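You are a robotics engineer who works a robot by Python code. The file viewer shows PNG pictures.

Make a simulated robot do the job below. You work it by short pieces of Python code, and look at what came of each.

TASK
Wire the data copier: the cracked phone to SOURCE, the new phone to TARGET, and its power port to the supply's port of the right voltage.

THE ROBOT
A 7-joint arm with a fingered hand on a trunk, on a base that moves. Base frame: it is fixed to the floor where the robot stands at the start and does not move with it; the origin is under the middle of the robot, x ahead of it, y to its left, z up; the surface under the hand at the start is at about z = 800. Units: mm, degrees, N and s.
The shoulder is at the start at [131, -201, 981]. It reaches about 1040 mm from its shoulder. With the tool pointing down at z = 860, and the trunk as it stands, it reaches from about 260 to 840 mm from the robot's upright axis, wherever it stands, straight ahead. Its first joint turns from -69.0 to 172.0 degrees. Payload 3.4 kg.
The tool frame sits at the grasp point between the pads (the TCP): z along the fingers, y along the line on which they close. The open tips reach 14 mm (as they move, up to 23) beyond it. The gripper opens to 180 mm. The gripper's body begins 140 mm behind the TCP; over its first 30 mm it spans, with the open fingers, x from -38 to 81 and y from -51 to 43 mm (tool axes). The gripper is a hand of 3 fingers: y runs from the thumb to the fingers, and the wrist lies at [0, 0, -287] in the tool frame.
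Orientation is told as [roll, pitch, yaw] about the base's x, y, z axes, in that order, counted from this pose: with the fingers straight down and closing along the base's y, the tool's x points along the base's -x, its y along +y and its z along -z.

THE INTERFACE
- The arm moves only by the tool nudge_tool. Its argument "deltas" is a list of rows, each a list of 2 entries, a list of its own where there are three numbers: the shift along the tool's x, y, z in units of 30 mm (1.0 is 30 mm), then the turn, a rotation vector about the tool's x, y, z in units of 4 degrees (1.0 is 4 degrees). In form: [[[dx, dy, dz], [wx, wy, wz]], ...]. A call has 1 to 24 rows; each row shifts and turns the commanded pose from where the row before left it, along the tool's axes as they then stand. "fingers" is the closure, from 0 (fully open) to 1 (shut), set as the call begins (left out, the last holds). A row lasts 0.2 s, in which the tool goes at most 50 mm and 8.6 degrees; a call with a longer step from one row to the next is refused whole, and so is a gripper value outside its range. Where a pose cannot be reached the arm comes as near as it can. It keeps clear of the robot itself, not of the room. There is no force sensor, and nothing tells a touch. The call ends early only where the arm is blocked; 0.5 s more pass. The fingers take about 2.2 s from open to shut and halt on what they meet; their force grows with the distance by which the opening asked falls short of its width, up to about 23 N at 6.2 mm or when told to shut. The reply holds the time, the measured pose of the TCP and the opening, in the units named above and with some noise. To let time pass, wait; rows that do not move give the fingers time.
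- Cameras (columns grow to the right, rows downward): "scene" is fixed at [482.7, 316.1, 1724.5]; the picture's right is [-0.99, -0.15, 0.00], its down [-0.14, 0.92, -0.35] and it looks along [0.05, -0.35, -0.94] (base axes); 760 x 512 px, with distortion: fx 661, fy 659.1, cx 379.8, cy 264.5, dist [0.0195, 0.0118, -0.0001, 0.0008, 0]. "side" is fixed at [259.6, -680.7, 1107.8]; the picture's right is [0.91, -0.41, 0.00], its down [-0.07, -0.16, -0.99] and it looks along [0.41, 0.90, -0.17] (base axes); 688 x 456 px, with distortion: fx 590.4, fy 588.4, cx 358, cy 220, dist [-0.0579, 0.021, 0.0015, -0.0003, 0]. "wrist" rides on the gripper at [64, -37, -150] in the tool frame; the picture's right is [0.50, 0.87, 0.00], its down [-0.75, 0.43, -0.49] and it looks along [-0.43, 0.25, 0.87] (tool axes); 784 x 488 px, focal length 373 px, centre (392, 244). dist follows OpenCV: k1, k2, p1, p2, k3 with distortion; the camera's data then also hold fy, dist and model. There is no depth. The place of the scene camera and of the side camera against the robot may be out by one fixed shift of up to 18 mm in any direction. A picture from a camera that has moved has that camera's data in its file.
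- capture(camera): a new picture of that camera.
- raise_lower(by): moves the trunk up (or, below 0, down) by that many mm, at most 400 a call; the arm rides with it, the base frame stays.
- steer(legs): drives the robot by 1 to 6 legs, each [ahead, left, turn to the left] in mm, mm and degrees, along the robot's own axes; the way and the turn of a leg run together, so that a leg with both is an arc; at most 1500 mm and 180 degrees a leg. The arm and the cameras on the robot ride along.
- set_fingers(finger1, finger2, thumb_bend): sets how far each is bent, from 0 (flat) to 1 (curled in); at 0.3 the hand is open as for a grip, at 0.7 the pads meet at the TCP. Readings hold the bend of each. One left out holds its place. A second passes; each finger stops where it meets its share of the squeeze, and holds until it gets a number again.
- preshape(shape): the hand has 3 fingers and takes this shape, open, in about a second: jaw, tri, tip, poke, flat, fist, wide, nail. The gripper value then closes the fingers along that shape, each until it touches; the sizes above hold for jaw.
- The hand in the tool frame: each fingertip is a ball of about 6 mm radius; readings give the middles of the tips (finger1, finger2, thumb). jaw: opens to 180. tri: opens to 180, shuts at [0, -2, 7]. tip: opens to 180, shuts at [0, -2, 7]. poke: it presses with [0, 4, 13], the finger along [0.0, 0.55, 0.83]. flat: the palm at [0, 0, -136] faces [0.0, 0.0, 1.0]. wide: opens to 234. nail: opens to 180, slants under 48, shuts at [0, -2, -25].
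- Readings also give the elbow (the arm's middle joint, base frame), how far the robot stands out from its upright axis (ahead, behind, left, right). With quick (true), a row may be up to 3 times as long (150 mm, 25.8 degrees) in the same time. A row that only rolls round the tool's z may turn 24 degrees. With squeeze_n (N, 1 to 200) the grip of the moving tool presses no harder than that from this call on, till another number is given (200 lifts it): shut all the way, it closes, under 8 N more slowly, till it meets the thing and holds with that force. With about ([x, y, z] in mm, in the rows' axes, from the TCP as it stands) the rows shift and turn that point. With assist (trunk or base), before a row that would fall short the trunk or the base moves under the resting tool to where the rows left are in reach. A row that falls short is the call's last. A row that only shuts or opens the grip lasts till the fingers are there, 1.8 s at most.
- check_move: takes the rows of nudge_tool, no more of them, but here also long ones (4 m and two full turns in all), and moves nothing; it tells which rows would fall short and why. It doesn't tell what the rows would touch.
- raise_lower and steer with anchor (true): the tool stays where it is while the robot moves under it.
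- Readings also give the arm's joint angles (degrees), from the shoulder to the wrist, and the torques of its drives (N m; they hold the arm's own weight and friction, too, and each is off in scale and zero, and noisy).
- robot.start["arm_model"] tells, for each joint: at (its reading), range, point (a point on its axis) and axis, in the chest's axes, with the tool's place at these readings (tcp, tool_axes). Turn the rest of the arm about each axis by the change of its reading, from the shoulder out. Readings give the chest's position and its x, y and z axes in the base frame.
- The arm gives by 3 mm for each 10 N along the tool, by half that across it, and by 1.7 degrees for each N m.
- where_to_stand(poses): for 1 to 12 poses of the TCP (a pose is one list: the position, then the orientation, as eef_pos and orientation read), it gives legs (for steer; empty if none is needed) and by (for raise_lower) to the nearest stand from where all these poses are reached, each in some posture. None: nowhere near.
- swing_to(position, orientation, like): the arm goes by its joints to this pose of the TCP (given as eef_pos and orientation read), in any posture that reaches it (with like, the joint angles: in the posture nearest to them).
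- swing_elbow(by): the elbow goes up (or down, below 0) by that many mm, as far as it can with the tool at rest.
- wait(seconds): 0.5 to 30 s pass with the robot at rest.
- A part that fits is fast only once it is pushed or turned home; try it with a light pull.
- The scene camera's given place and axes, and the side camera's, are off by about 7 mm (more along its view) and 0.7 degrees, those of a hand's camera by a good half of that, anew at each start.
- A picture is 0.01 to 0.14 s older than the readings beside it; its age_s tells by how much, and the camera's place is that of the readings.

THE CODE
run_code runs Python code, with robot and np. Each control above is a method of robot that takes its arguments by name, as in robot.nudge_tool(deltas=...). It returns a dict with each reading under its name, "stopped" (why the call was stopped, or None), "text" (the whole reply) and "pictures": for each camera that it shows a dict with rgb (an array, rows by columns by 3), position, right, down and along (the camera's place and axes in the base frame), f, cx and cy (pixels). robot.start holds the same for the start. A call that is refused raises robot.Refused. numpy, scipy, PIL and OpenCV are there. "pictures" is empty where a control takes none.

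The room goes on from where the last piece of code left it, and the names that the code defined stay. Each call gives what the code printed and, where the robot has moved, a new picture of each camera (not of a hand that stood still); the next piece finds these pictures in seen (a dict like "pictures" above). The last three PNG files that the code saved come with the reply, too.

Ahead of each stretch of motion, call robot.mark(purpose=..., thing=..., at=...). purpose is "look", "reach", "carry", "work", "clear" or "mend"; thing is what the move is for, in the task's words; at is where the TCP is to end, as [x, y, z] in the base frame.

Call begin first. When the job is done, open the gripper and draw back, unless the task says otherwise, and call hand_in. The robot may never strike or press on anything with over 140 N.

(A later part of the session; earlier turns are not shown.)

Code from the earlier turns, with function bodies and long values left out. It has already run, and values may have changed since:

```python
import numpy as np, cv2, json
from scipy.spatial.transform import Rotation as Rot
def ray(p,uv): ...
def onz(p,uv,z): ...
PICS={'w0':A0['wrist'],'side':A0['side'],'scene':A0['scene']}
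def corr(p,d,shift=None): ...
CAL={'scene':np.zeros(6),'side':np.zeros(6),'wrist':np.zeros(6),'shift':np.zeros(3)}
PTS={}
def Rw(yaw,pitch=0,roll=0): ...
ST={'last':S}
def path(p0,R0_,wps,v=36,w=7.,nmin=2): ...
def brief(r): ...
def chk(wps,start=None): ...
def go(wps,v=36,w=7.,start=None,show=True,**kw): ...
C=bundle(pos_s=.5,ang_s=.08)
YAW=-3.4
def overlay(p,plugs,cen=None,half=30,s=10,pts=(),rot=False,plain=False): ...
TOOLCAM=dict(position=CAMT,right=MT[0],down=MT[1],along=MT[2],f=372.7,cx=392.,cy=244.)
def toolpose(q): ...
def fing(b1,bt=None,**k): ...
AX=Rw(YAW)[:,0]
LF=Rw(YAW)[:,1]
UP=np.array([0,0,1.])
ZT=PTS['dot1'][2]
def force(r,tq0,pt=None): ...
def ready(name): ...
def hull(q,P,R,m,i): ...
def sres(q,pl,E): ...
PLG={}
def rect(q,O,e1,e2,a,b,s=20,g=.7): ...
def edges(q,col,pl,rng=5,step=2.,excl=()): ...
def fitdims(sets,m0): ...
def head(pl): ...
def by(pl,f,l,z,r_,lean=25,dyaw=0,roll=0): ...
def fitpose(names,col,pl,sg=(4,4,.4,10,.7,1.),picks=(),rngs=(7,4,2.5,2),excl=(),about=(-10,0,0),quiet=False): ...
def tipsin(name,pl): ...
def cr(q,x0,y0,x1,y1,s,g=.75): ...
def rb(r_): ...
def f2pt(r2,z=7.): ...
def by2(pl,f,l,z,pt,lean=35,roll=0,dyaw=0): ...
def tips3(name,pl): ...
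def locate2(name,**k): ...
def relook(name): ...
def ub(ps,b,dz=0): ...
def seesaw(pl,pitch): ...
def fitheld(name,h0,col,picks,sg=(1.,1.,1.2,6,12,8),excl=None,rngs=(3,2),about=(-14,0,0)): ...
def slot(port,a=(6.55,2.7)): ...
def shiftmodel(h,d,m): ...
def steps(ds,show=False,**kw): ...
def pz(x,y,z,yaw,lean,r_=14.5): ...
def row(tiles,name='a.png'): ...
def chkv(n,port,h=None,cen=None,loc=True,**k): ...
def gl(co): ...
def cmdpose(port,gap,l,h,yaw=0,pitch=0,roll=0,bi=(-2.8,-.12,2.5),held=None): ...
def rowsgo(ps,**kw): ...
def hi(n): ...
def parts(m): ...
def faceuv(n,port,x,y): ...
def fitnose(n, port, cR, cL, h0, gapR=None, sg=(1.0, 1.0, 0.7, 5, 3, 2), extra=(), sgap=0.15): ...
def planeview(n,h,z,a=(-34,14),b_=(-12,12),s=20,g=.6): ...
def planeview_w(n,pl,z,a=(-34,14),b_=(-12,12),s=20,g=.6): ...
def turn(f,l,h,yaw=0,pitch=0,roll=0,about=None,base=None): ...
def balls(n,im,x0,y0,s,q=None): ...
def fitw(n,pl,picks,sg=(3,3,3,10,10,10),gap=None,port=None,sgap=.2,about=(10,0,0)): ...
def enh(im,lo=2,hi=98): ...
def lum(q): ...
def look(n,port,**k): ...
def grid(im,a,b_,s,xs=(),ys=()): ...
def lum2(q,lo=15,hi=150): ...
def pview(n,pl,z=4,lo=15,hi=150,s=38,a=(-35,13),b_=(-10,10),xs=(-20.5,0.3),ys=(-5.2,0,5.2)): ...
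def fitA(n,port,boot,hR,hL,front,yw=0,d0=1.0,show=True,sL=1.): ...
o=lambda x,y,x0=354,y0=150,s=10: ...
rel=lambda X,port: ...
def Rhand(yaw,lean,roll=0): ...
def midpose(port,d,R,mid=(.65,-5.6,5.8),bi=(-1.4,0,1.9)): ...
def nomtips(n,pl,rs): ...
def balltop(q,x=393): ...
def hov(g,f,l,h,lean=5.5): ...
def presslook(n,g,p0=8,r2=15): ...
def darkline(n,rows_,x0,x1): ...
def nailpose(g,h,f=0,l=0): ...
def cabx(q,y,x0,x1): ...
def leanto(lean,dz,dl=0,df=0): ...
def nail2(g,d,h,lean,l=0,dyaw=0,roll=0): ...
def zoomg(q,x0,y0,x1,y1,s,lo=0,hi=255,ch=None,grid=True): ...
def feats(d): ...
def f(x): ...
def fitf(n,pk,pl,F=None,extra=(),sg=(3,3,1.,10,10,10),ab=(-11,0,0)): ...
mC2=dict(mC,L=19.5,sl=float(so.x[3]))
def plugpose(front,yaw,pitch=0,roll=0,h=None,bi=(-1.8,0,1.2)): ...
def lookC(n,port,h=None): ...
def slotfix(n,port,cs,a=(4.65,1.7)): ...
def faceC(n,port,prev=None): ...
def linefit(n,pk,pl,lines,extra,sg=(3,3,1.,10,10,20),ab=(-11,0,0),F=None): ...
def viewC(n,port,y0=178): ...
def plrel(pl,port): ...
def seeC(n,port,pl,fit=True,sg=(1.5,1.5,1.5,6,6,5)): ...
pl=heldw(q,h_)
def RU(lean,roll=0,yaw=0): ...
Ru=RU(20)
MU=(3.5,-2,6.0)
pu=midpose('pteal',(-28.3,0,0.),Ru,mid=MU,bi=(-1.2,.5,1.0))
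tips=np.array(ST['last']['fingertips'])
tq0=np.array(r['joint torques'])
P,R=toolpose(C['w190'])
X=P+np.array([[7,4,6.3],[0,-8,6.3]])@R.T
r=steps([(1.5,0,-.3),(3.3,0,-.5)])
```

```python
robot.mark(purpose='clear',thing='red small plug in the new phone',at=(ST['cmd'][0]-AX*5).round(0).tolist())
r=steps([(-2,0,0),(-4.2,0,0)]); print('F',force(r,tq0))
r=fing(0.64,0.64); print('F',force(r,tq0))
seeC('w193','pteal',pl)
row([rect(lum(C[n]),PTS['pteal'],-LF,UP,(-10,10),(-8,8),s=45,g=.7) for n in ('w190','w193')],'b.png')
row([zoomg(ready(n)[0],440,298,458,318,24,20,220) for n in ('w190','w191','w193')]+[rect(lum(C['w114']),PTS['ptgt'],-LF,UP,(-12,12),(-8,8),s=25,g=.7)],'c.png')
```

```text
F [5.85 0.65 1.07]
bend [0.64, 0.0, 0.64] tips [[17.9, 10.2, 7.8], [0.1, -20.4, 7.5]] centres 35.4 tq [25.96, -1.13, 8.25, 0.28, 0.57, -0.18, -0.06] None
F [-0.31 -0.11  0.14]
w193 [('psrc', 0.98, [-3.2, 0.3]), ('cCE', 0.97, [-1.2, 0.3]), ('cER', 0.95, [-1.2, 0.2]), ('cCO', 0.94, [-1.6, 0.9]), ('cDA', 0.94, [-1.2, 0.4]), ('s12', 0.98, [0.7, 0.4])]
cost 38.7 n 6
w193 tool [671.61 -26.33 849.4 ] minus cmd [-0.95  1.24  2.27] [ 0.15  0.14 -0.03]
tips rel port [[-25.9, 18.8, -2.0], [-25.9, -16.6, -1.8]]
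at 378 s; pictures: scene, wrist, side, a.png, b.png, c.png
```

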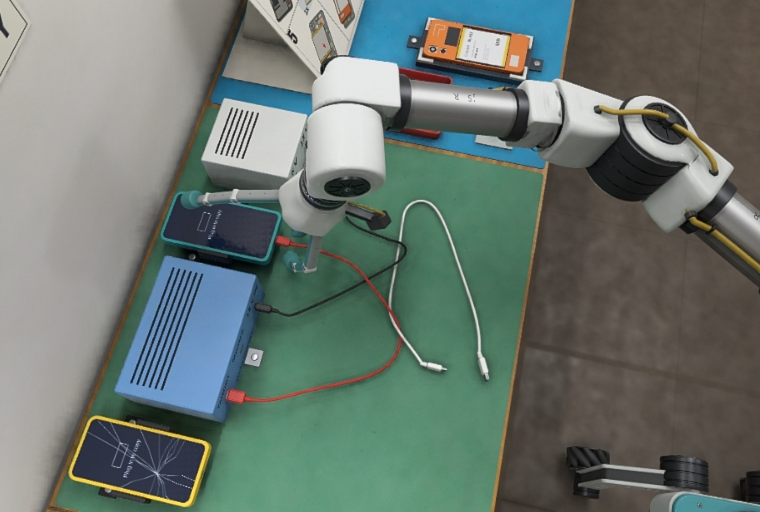

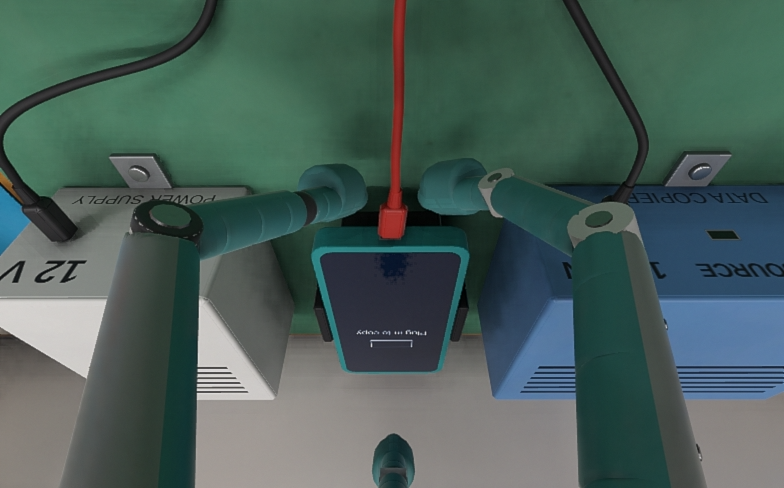

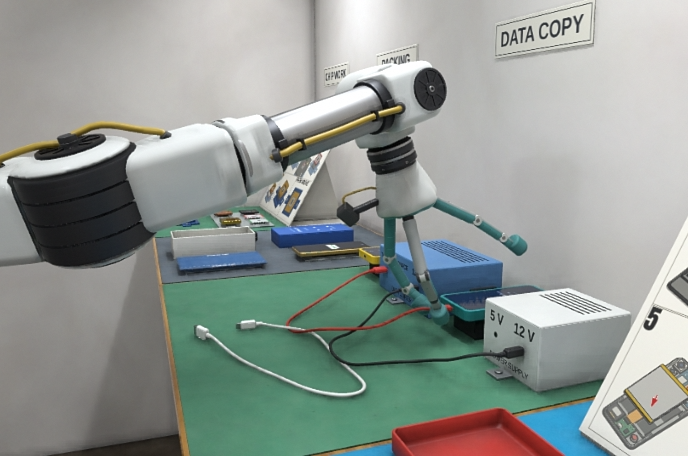

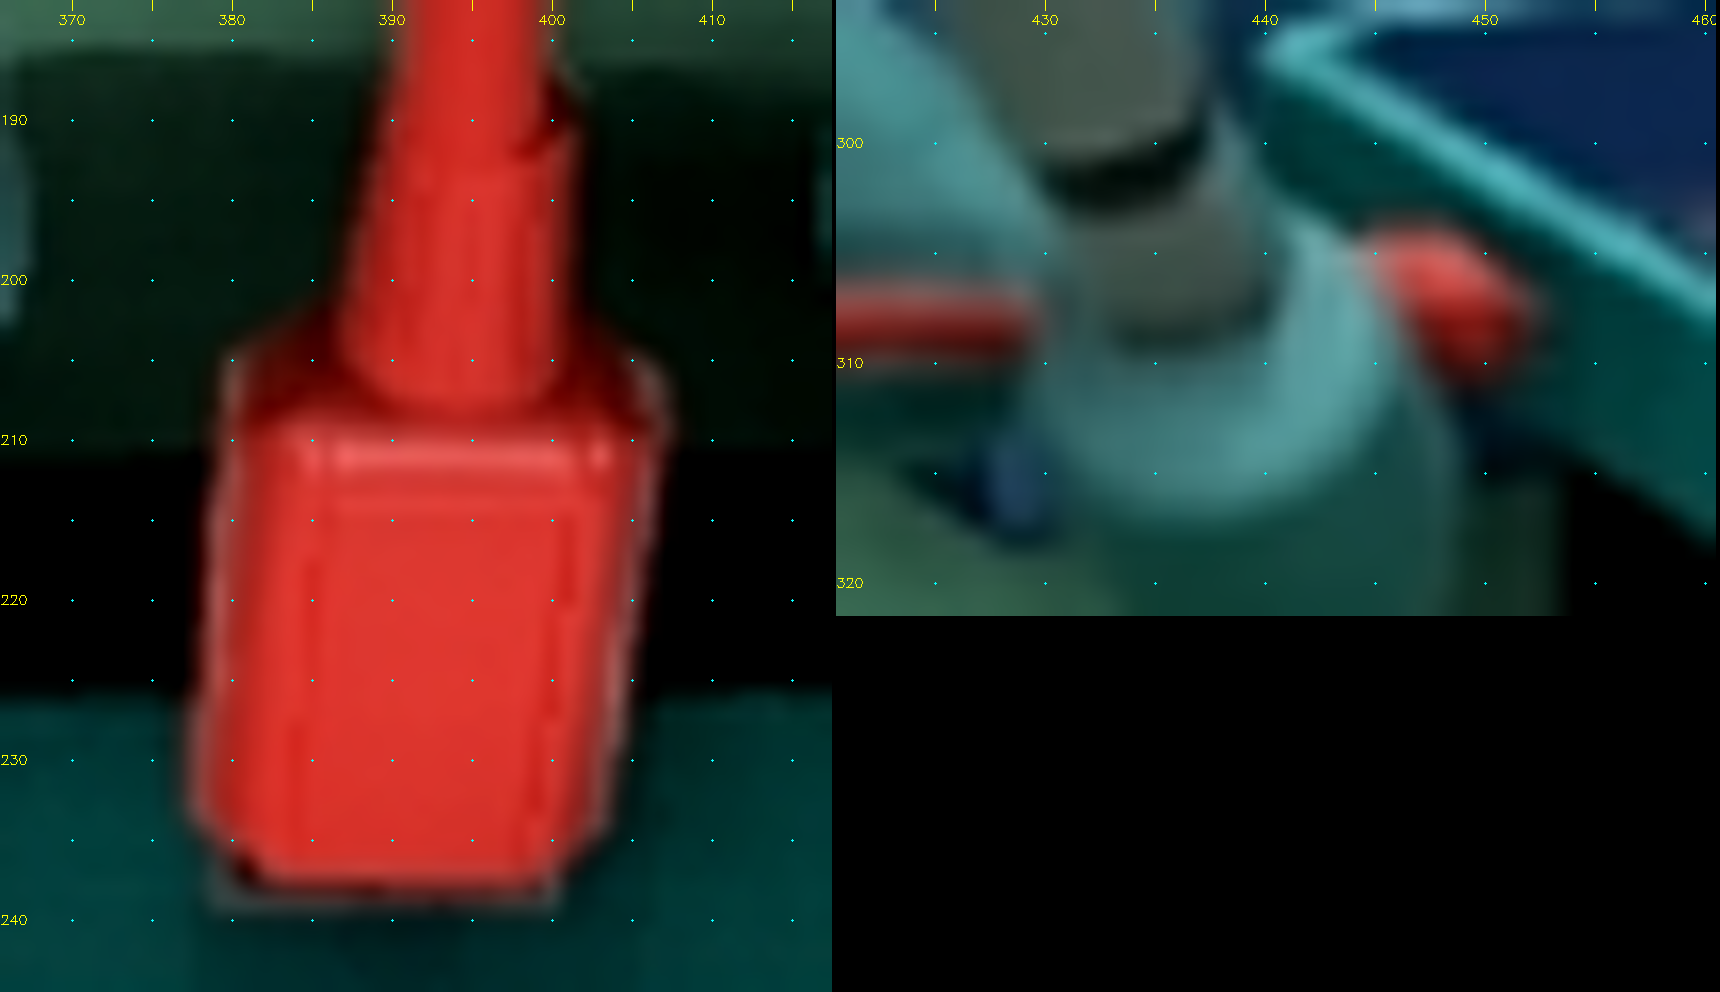

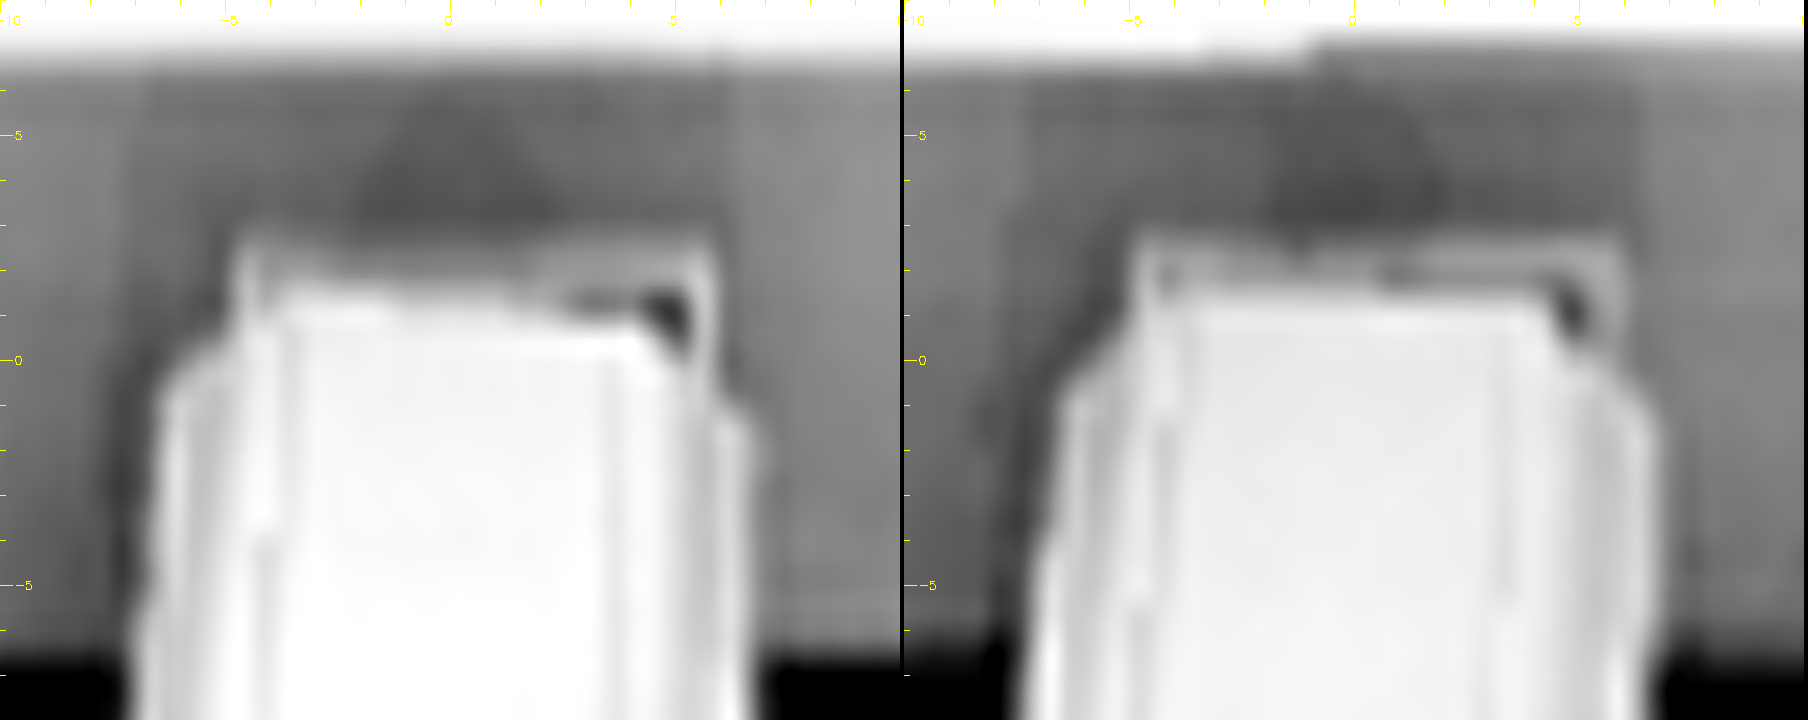

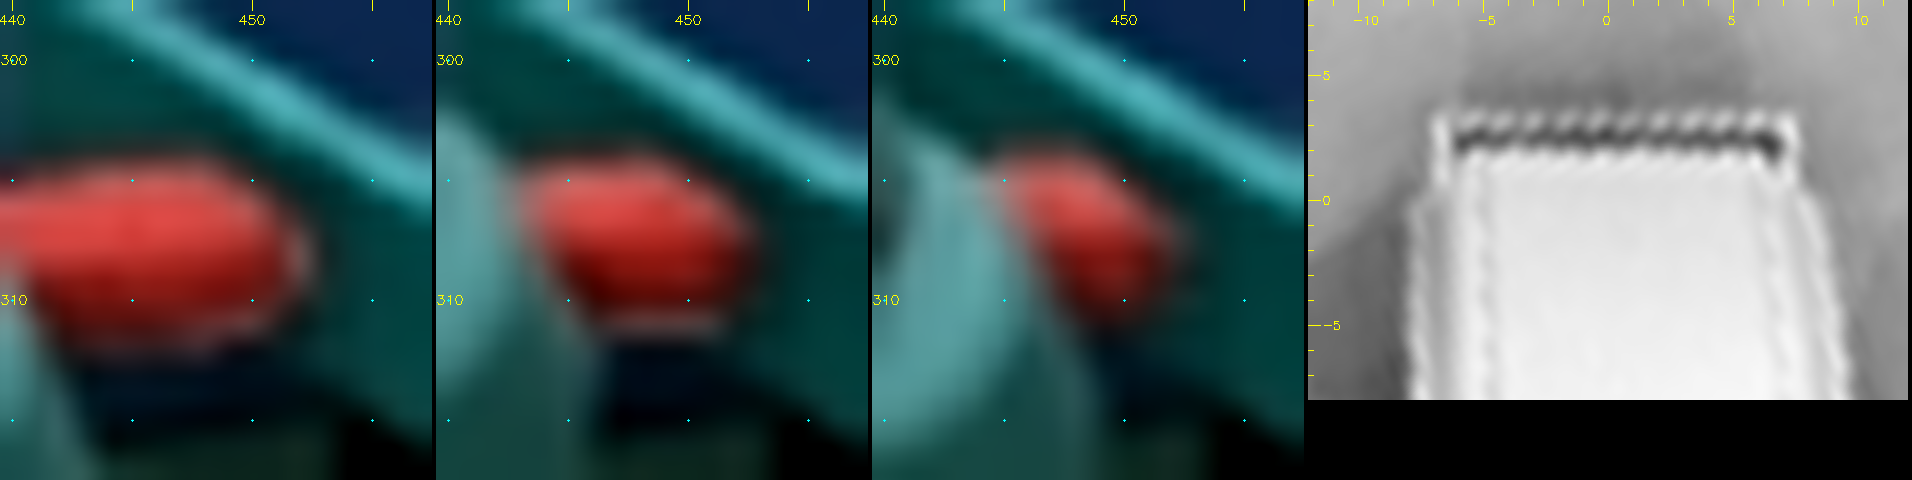

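```python
sq,cq=ready('w193')
row([zoomg(cq,370,225,500,390,7,20,240,grid=False),zoomg(sq,185,305,345,375,6,20,240,grid=False)])
tc=corr(TOOLCAM,CAL['wrist'])
def onx(uv,x):
    d=ray(tc,uv); return tc['position']+d*(x-tc['position'][0])/d[0]
print('cam',tc['position'])
q=C['w185']
row([zoomg(q,100,160,400,330,6,10,200,grid=False)],'b.png')
for uv,x in [((186,220),8),((186,220),6),((318,212),0),((160,240),0),((150,240),0),((80,487),0),((200,487),0)]: print(uv,x,onx(uv,x).round(1))
s185=ready('w185')[0]; s191=ready('w191')[0]
row([zoomg(s185,320,150,470,330,6,20,240,grid=False),zoomg(s191,320,150,470,330,6,20,240,grid=False)],'c.png')
```

```text
cam [  63.82  -36.11 -149.34]
(186, 220) 8 [  8.  -58.7 -72.7]
(186, 220) 6 [  6.  -59.5 -70. ]
(318, 212) 0 [  0.  -31.6 -23.7]
(160, 240) 0 [  0.  -62.5 -73.1]
(150, 240) 0 [  0.  -64.1 -74.4]
(80, 487) 0 [   0.   -45.7 -123.3]
(200, 487) 0 [   0.   -31.9 -119.7]
at 378 s; pictures: a.png, b.png, c.png
```

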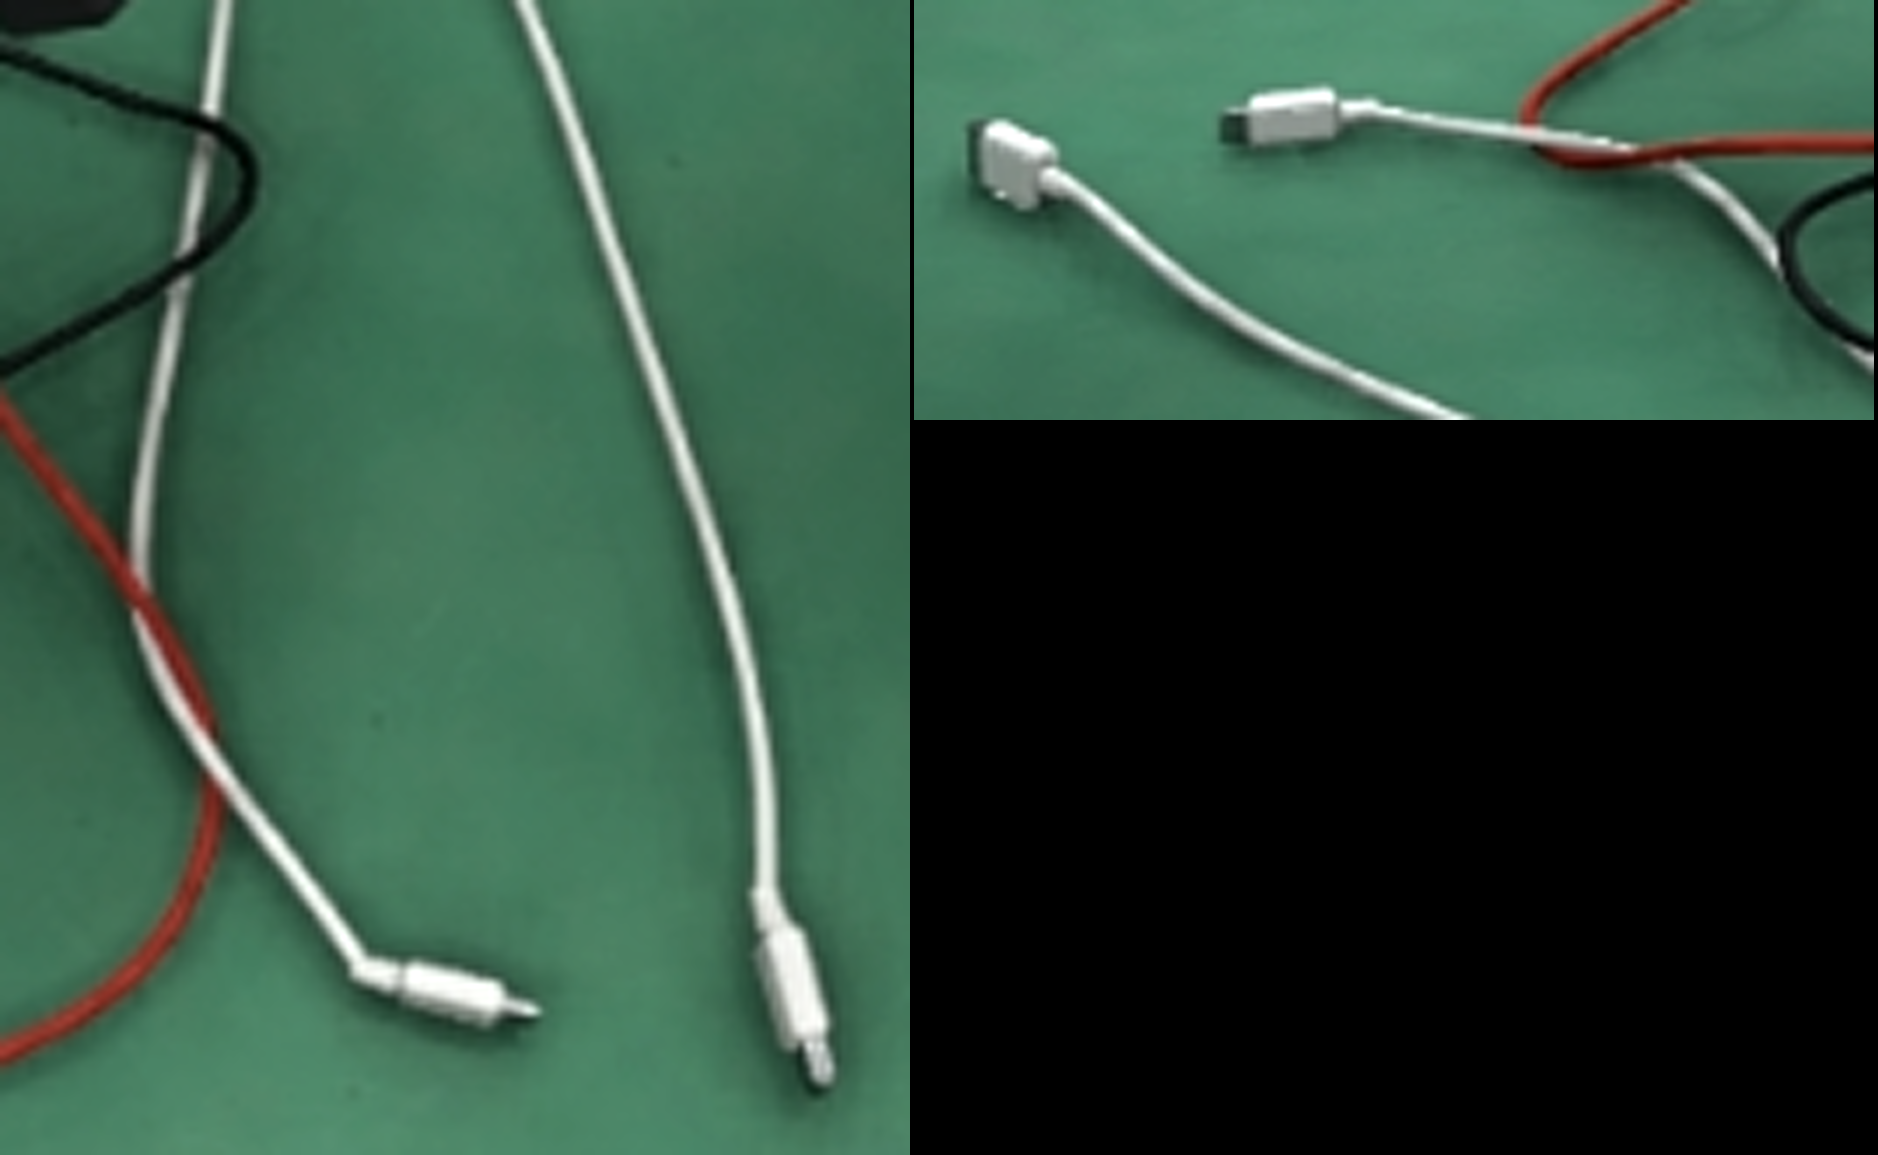

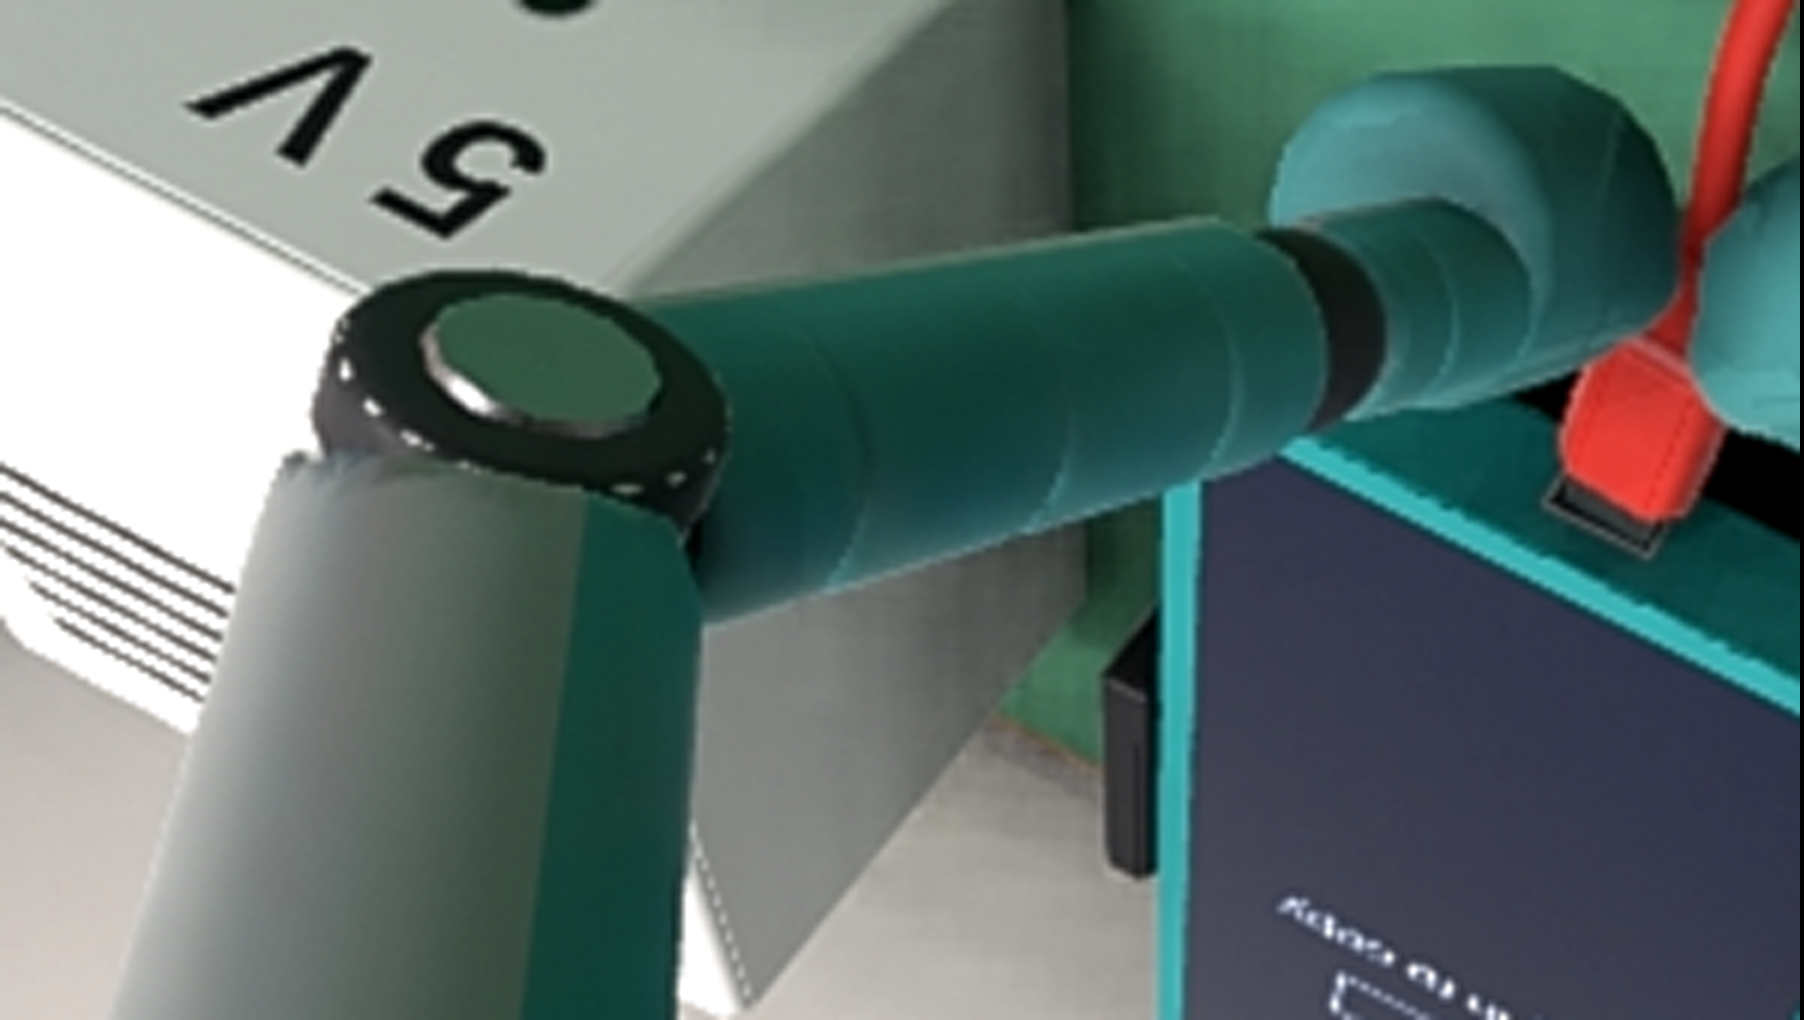

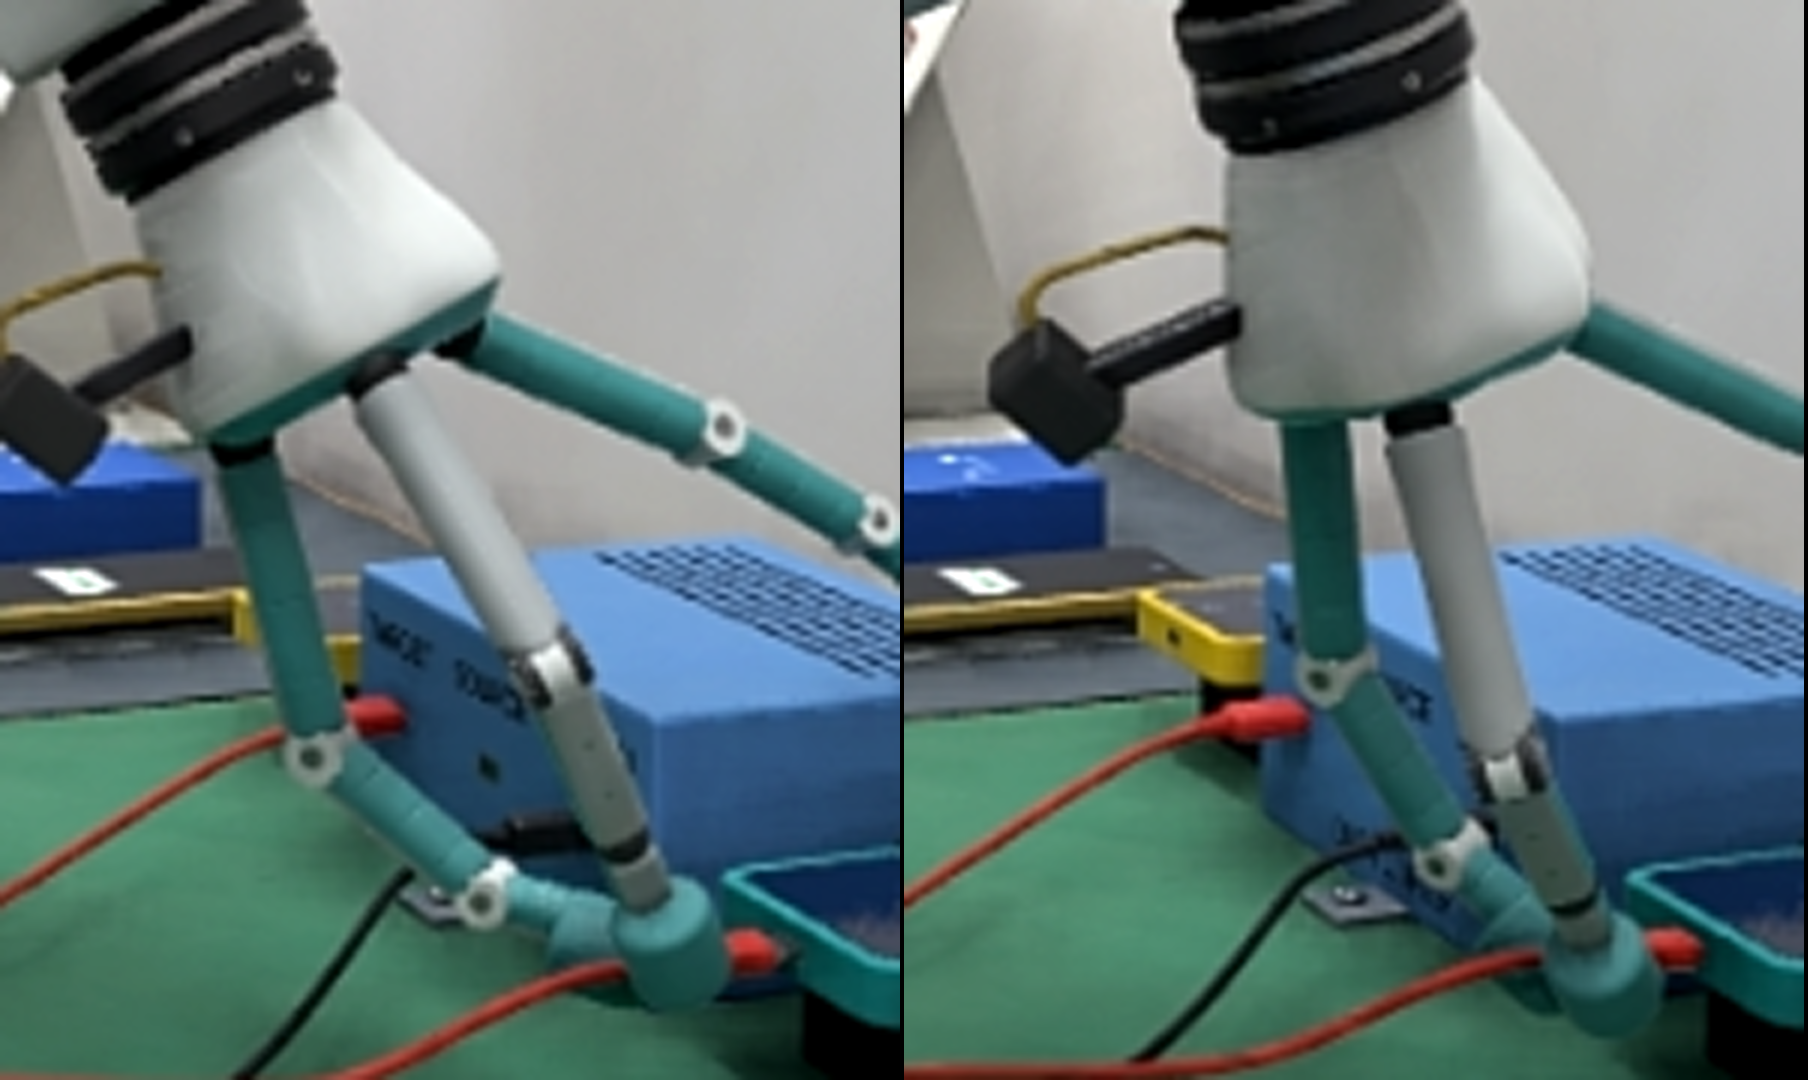

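```python
sq,cq=ready('w193')
a=onz(cq,(370+497/7-.5,225+1005/7-.5),ZT+6); b=onz(cq,(370+408/7-.5,225+980/7-.5),ZT+6); hd=np.degrees(np.arctan2(*(a-b)[1::-1])); print(a,b,hd)
gC=(a,Rw(hd,0,90),mC2)
gC=fitpose([sq,cq],'w',gC,sg=(4,4,.4,10,3,3))
gA=fitpose([sq,cq],'w',PLG['wA'],sg=(4,4,.4,10,3,3))
row([overlay(sq,[gC],half=(20,14),s=12),overlay(cq,[gC],half=(20,14),s=12),overlay(sq,[gA],half=(18,16),s=12),overlay(cq,[gA],half=(18,20),s=12)])
row([overlay(sq,[gC],half=(20,14),s=12,plain=True),overlay(cq,[gC],half=(20,14),s=12,plain=True),overlay(sq,[gA],half=(18,16),s=12,plain=True),overlay(cq,[gA],half=(18,20),s=12,plain=True)],'b.png')
tc=corr(TOOLCAM,CAL['wrist']); e1=np.array([.866,.5,0]); n1=np.array([.5,-.866,0])
for n,uvs in [('w185',[(457,198),(557,231)]),('w191',[(462,190),(560,228)]),('w190',[(489,182),(591,222)])]:
    for uv in uvs:
        d=ray(tc,uv); X=tc['position']+d*(7-tc['position']@n1)/(d@n1); print(n,PICS[n]['tips'][0],'r,z',round(X@e1,1),round(X[2],1))
```

```text
[430.94 109.9  807.  ] [448.92 107.9  807.  ] 173.63668657679105
dx [ 0.    0.01  0.71 -0.02 -0.1   0.25] P [430.94 109.89 807.72] ypr [173.61  -0.1   90.25] n [11, 11] rms [0.43, 0.24] picks [] sd [4.   0.53 0.52 3.58 2.48 3.01]
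dx [-0.66  0.46  0.21 -0.05 -0.21  0.73] P [370.58 105.33 809.47] ypr [111.56  -0.99  89.86] n [8, 11] rms [0.45, 0.25] picks [] sd [3.08 0.5  0.41 3.16 2.75 2.95]
w185 [1.3 1.2 3.5] r,z 31.0 -24.5
w185 [1.3 1.2 3.5] r,z 50.5 -68.9
w191 [8.1 2.8 9.5] r,z 33.8 -20.2
w191 [8.1 2.8 9.5] r,z 51.5 -68.3
w190 [14.8  8.5  6.8] r,z 43.3 -24.9
w190 [14.8  8.5  6.8] r,z 57.7 -71.3
at 378 s; pictures: a.png, b.png
```

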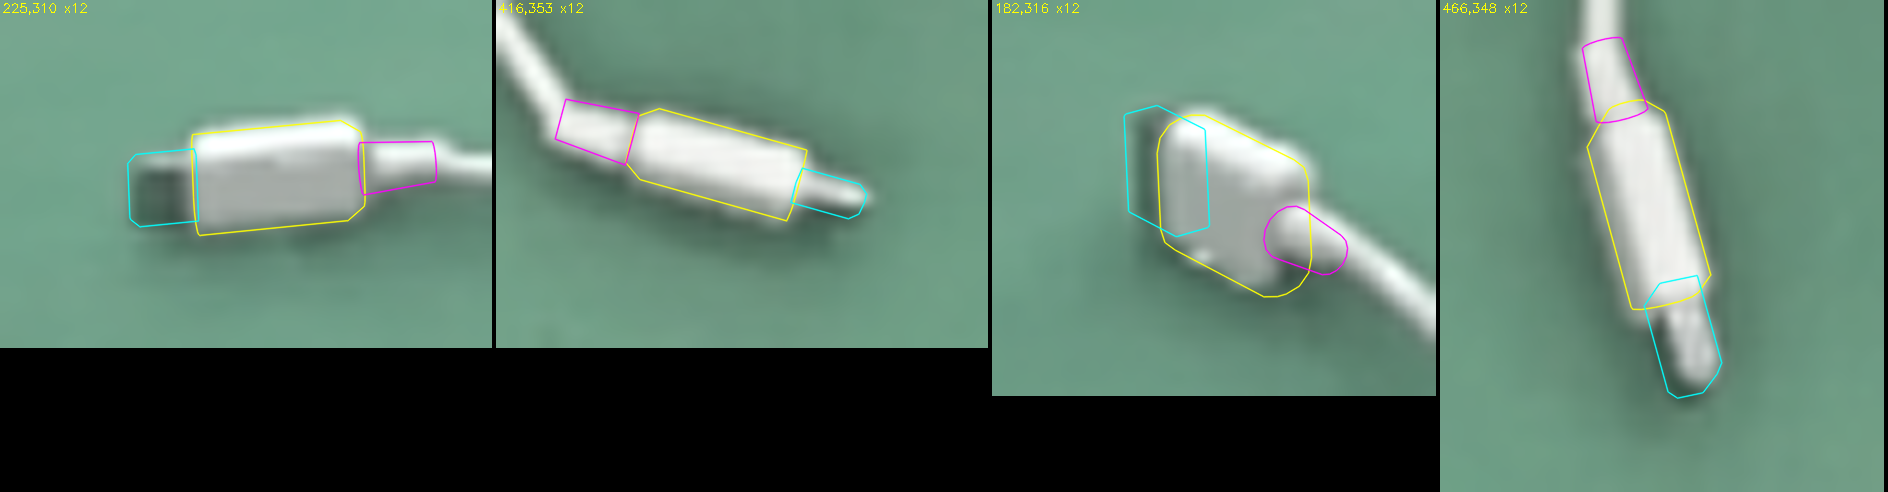

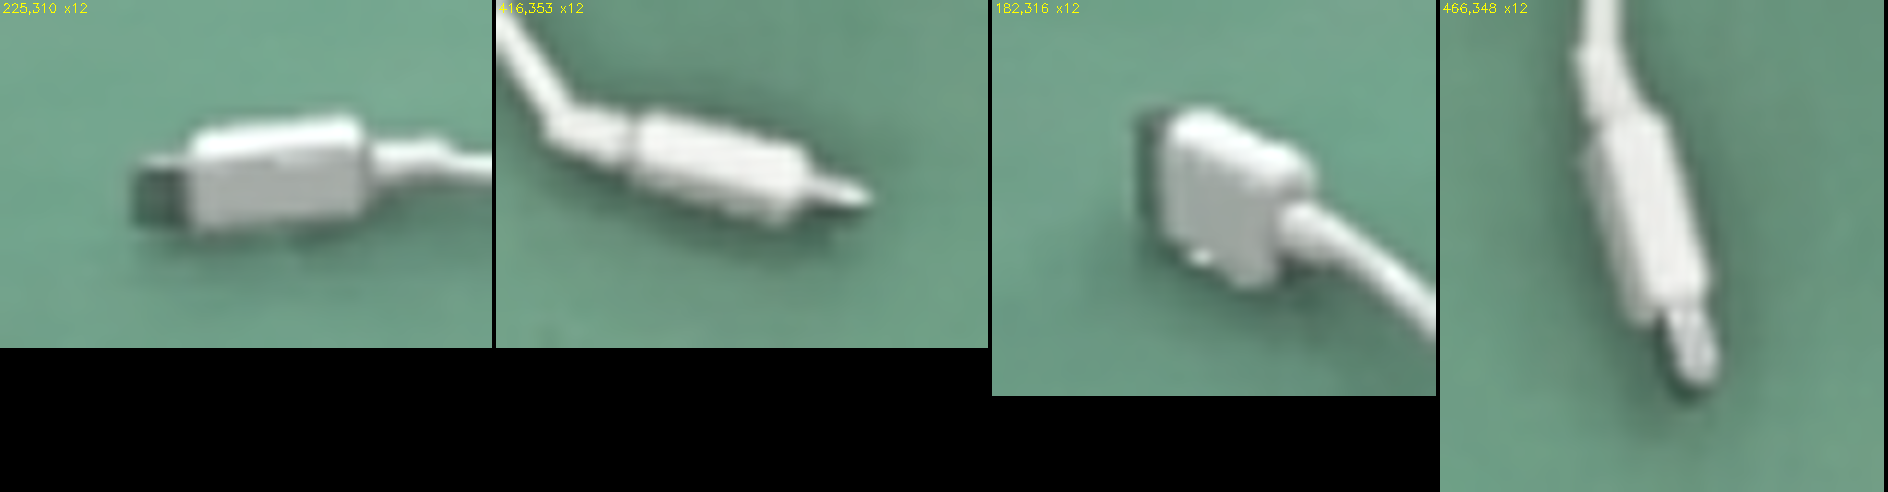

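```python
DG=np.diag([-1.,1,-1])
def RB(hd,lean,az=20,roll=0): return Rw(hd)@Rw(0,-lean,roll)@Rw(-az)@DG
MB=np.array([2.7,-4.1,7.1])
def bootpose(g,d,z,lean,az=20,l=0,mid=MB,bi=(0,0,0),roll=0):
    y=head(g); R=RB(y,lean,az,roll); P=g[0]+Rw(y)@np.array([-d,l,0]); P[2]=z
    return P-R@mid-np.array(bi),R
P,R=ST['cmd']
for lean in (10,20):
    a=bootpose(gC,25.5,808,lean); hv=(a[0]+UP*35,a[1])
    wps=[(P+UP*45-AX*20,R),(np.array([590,20,910.]),RB(50,10)),(np.array([510,80,900.]),RB(115,10)),hv,a,(a[0]+UP*40,a[1]),(np.array([500,200,880.]),RB(90,lean)),(np.array([620,295,860.]),RB(10,lean,0,-10)),(PTS['pyel']-AX*20+[0,7,5],RB(YAW,lean,0,-10))]
    print('lean',lean); chk(wps,ST['cmd'])
```

```text
lean 10
would fall short: row 9 (row 9: joint 4 at its end (1 is at the shoulder); short by 30.0 mm and 6.0 degrees; no clear posture reaches the last pose from here; it does with the base 100.0 mm ahead and 0.0 to the left; it does with the tool turned by [19.0, -22.0, 7.0] degrees about the base axes; with assist the robot looks for a place from which the rows are in reach)
fingertips at the last pose, as now bent (base frame): [[674.0, 319.0, 835.0], [812.0, 373.0, 871.0], [689.0, 288.0, 843.0]]
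lean 20
every row is in reach
fingertips at the last pose, as now bent (base frame): [[676.0, 319.0, 833.0], [805.0, 373.0, 891.0], [690.0, 289.0, 843.0]]
at 378 s; pictures: scene, wrist, side
```

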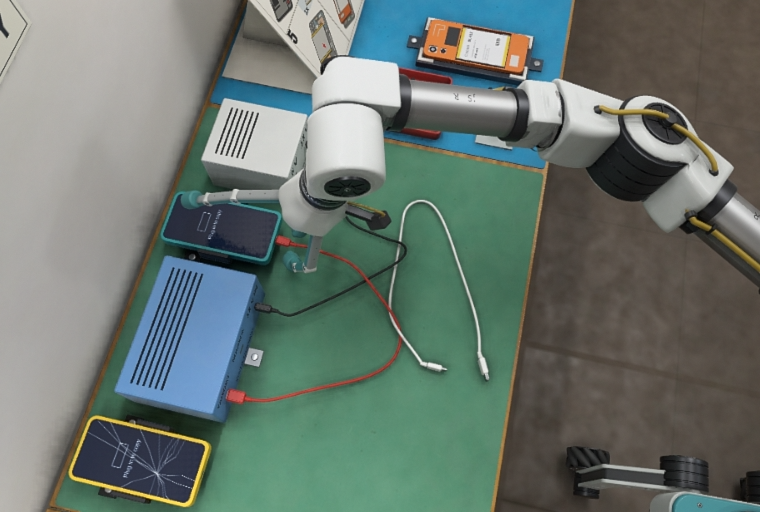

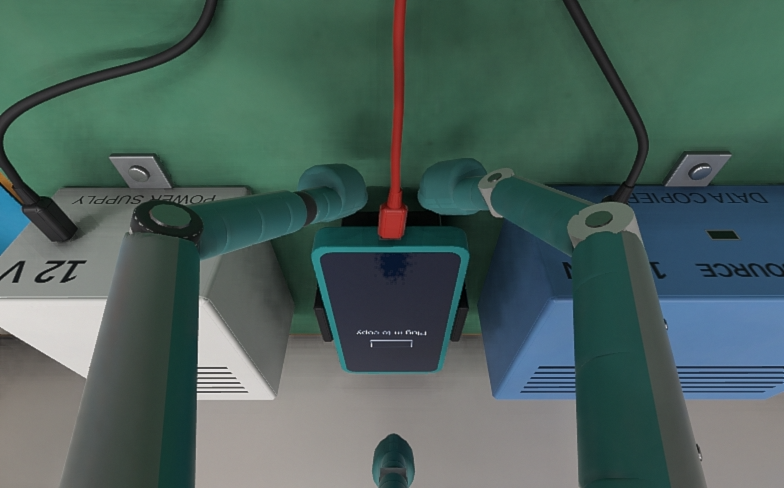

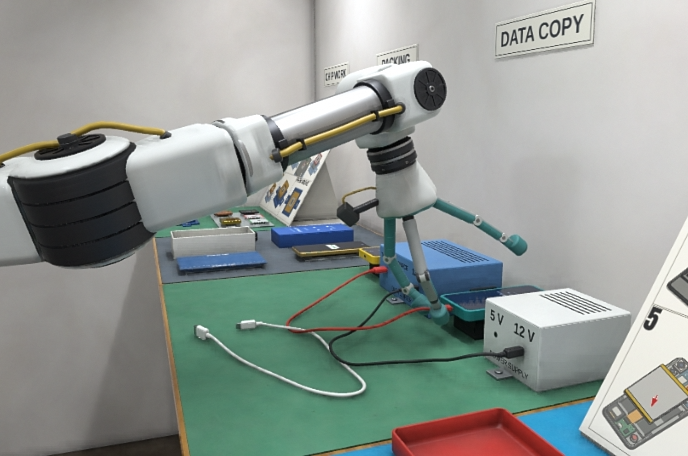

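```python
a=bootpose(gC,25.5,808,20); hv=(a[0]+UP*20,a[1]); P,R=ST['cmd']
wps=[(P+UP*36-AX*12,R),(np.array([600,15,905.]),RB(45,14,25)),(np.array([530,65,895.]),RB(108,14))]
wps2=[(np.array([475,103,862.]),RB(158,18)),hv]
pp=path(P,R,wps+wps2,40,8.0); print(len(pp))
tips=np.array(ST['last']['fingertips'])
print(np.array([(p_+tips@R_.T)[:,2] for p_,R_ in pp]).round(0).T)
robot.mark(purpose='reach',thing='white data cable, small plug',at=a[0].round(0).tolist())
k=len(pp)-24 if len(pp)>24 else 0
if k: r=rowsgo(pp[:max(k,4)]); pp=pp[max(k,4):]
r=rowsgo(pp); brief(r)
locate2('w194')
```

```text
27
[[852. 873. 879. 885. 888. 891. 893. 894. 895. 894. 894. 893. 892. 890. 889. 887. 885. 883. 880. 876. 871. 865. 859. 851. 840. 829. 824.]
 [926. 947. 951. 955. 956. 957. 957. 956. 954. 954. 954. 953. 952. 950. 949. 947. 945. 944. 942. 940. 936. 932. 926. 920. 912. 902. 898.]
 [852. 873. 880. 885. 890. 892. 894. 895. 896. 895. 895. 894. 893. 892. 890. 889. 887. 885. 882. 878. 873. 867. 861. 853. 842. 832. 827.]]
{'stopped': None, 'clock': 384.1, 'eef_pos': [454.0, 105.7, 837.8], 'orientation': [6.9, -19.0, 152.5], 'bend': [0.64, 0.0, 0.64], 'fingertips': [[17.3, 10.0, 7.0], [-120.0, 68.9, -16.4], [0.1, -20.4, 7.5]], 'joint angles': [129.3, 34.1, -103.7, 64.9, -63.3, 108.5, -31.9], 'joint torques': [26.1, -1.84, 8.78, -2.31, 0.73, 0.34, -0.07], 'elbow': [253.2, -105.9, 1072.8]}
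w194 []
w194 tool [453.07 105.53 837.56] minus cmd [-1.62  1.25  1.54] [ 0.31  0.08 -0.06]
at 384 s; pictures: scene, wrist, side
```

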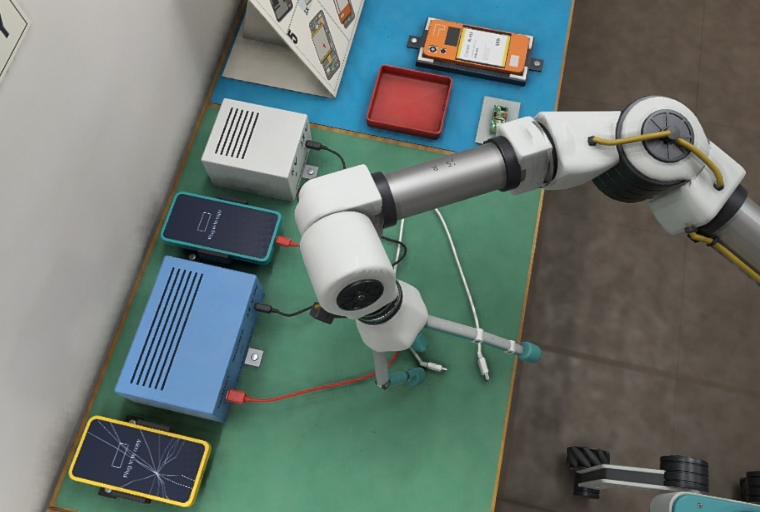

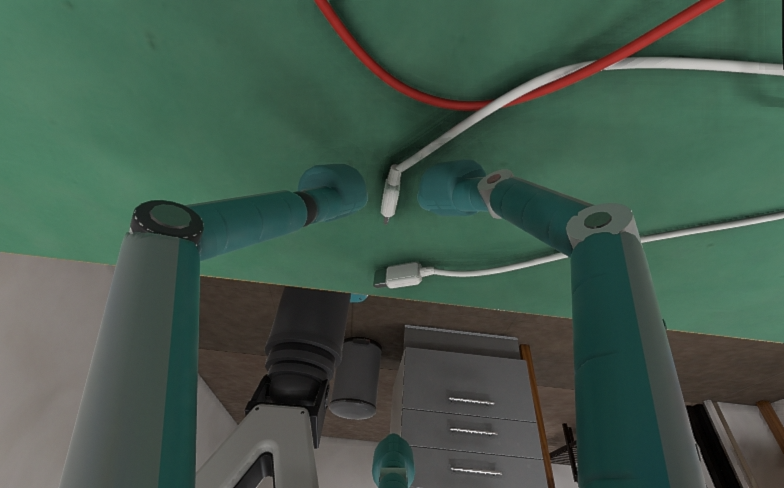

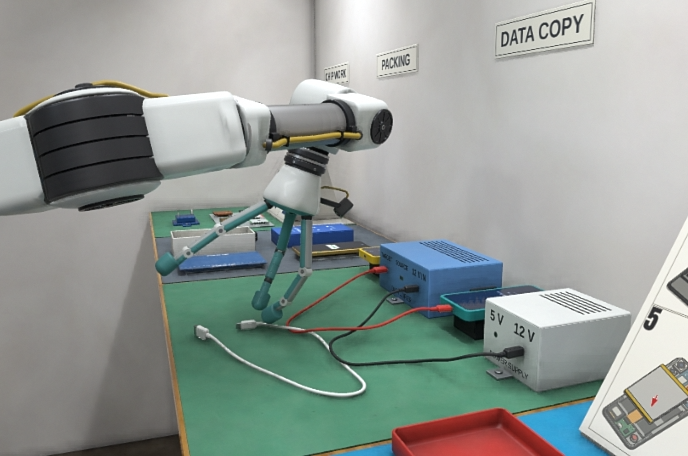

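```python
q=C['w194']; sq,cq=ready('w194')
P,R=toolpose(q); T=P+np.array([[18.7,10.8,7],[0,-21.6,7.2]])@R.T
row([overlay(q,[gC,gA],cen=(400,225),half=(50,72),s=7,pts=T),overlay(q,[gC],cen=(392,195),half=(22,36),s=14,plain=True),overlay(sq,[gC],cen=(258,315),half=(26,22),s=11,pts=T)])
row([overlay(cq,[gC],cen=(420,362),half=(36,28),s=13,pts=T),overlay(sq,[gC],cen=(250,324),half=(20,12),s=24,plain=True)],'b.png')
```

```text
at 384 s; pictures: a.png, b.png
```

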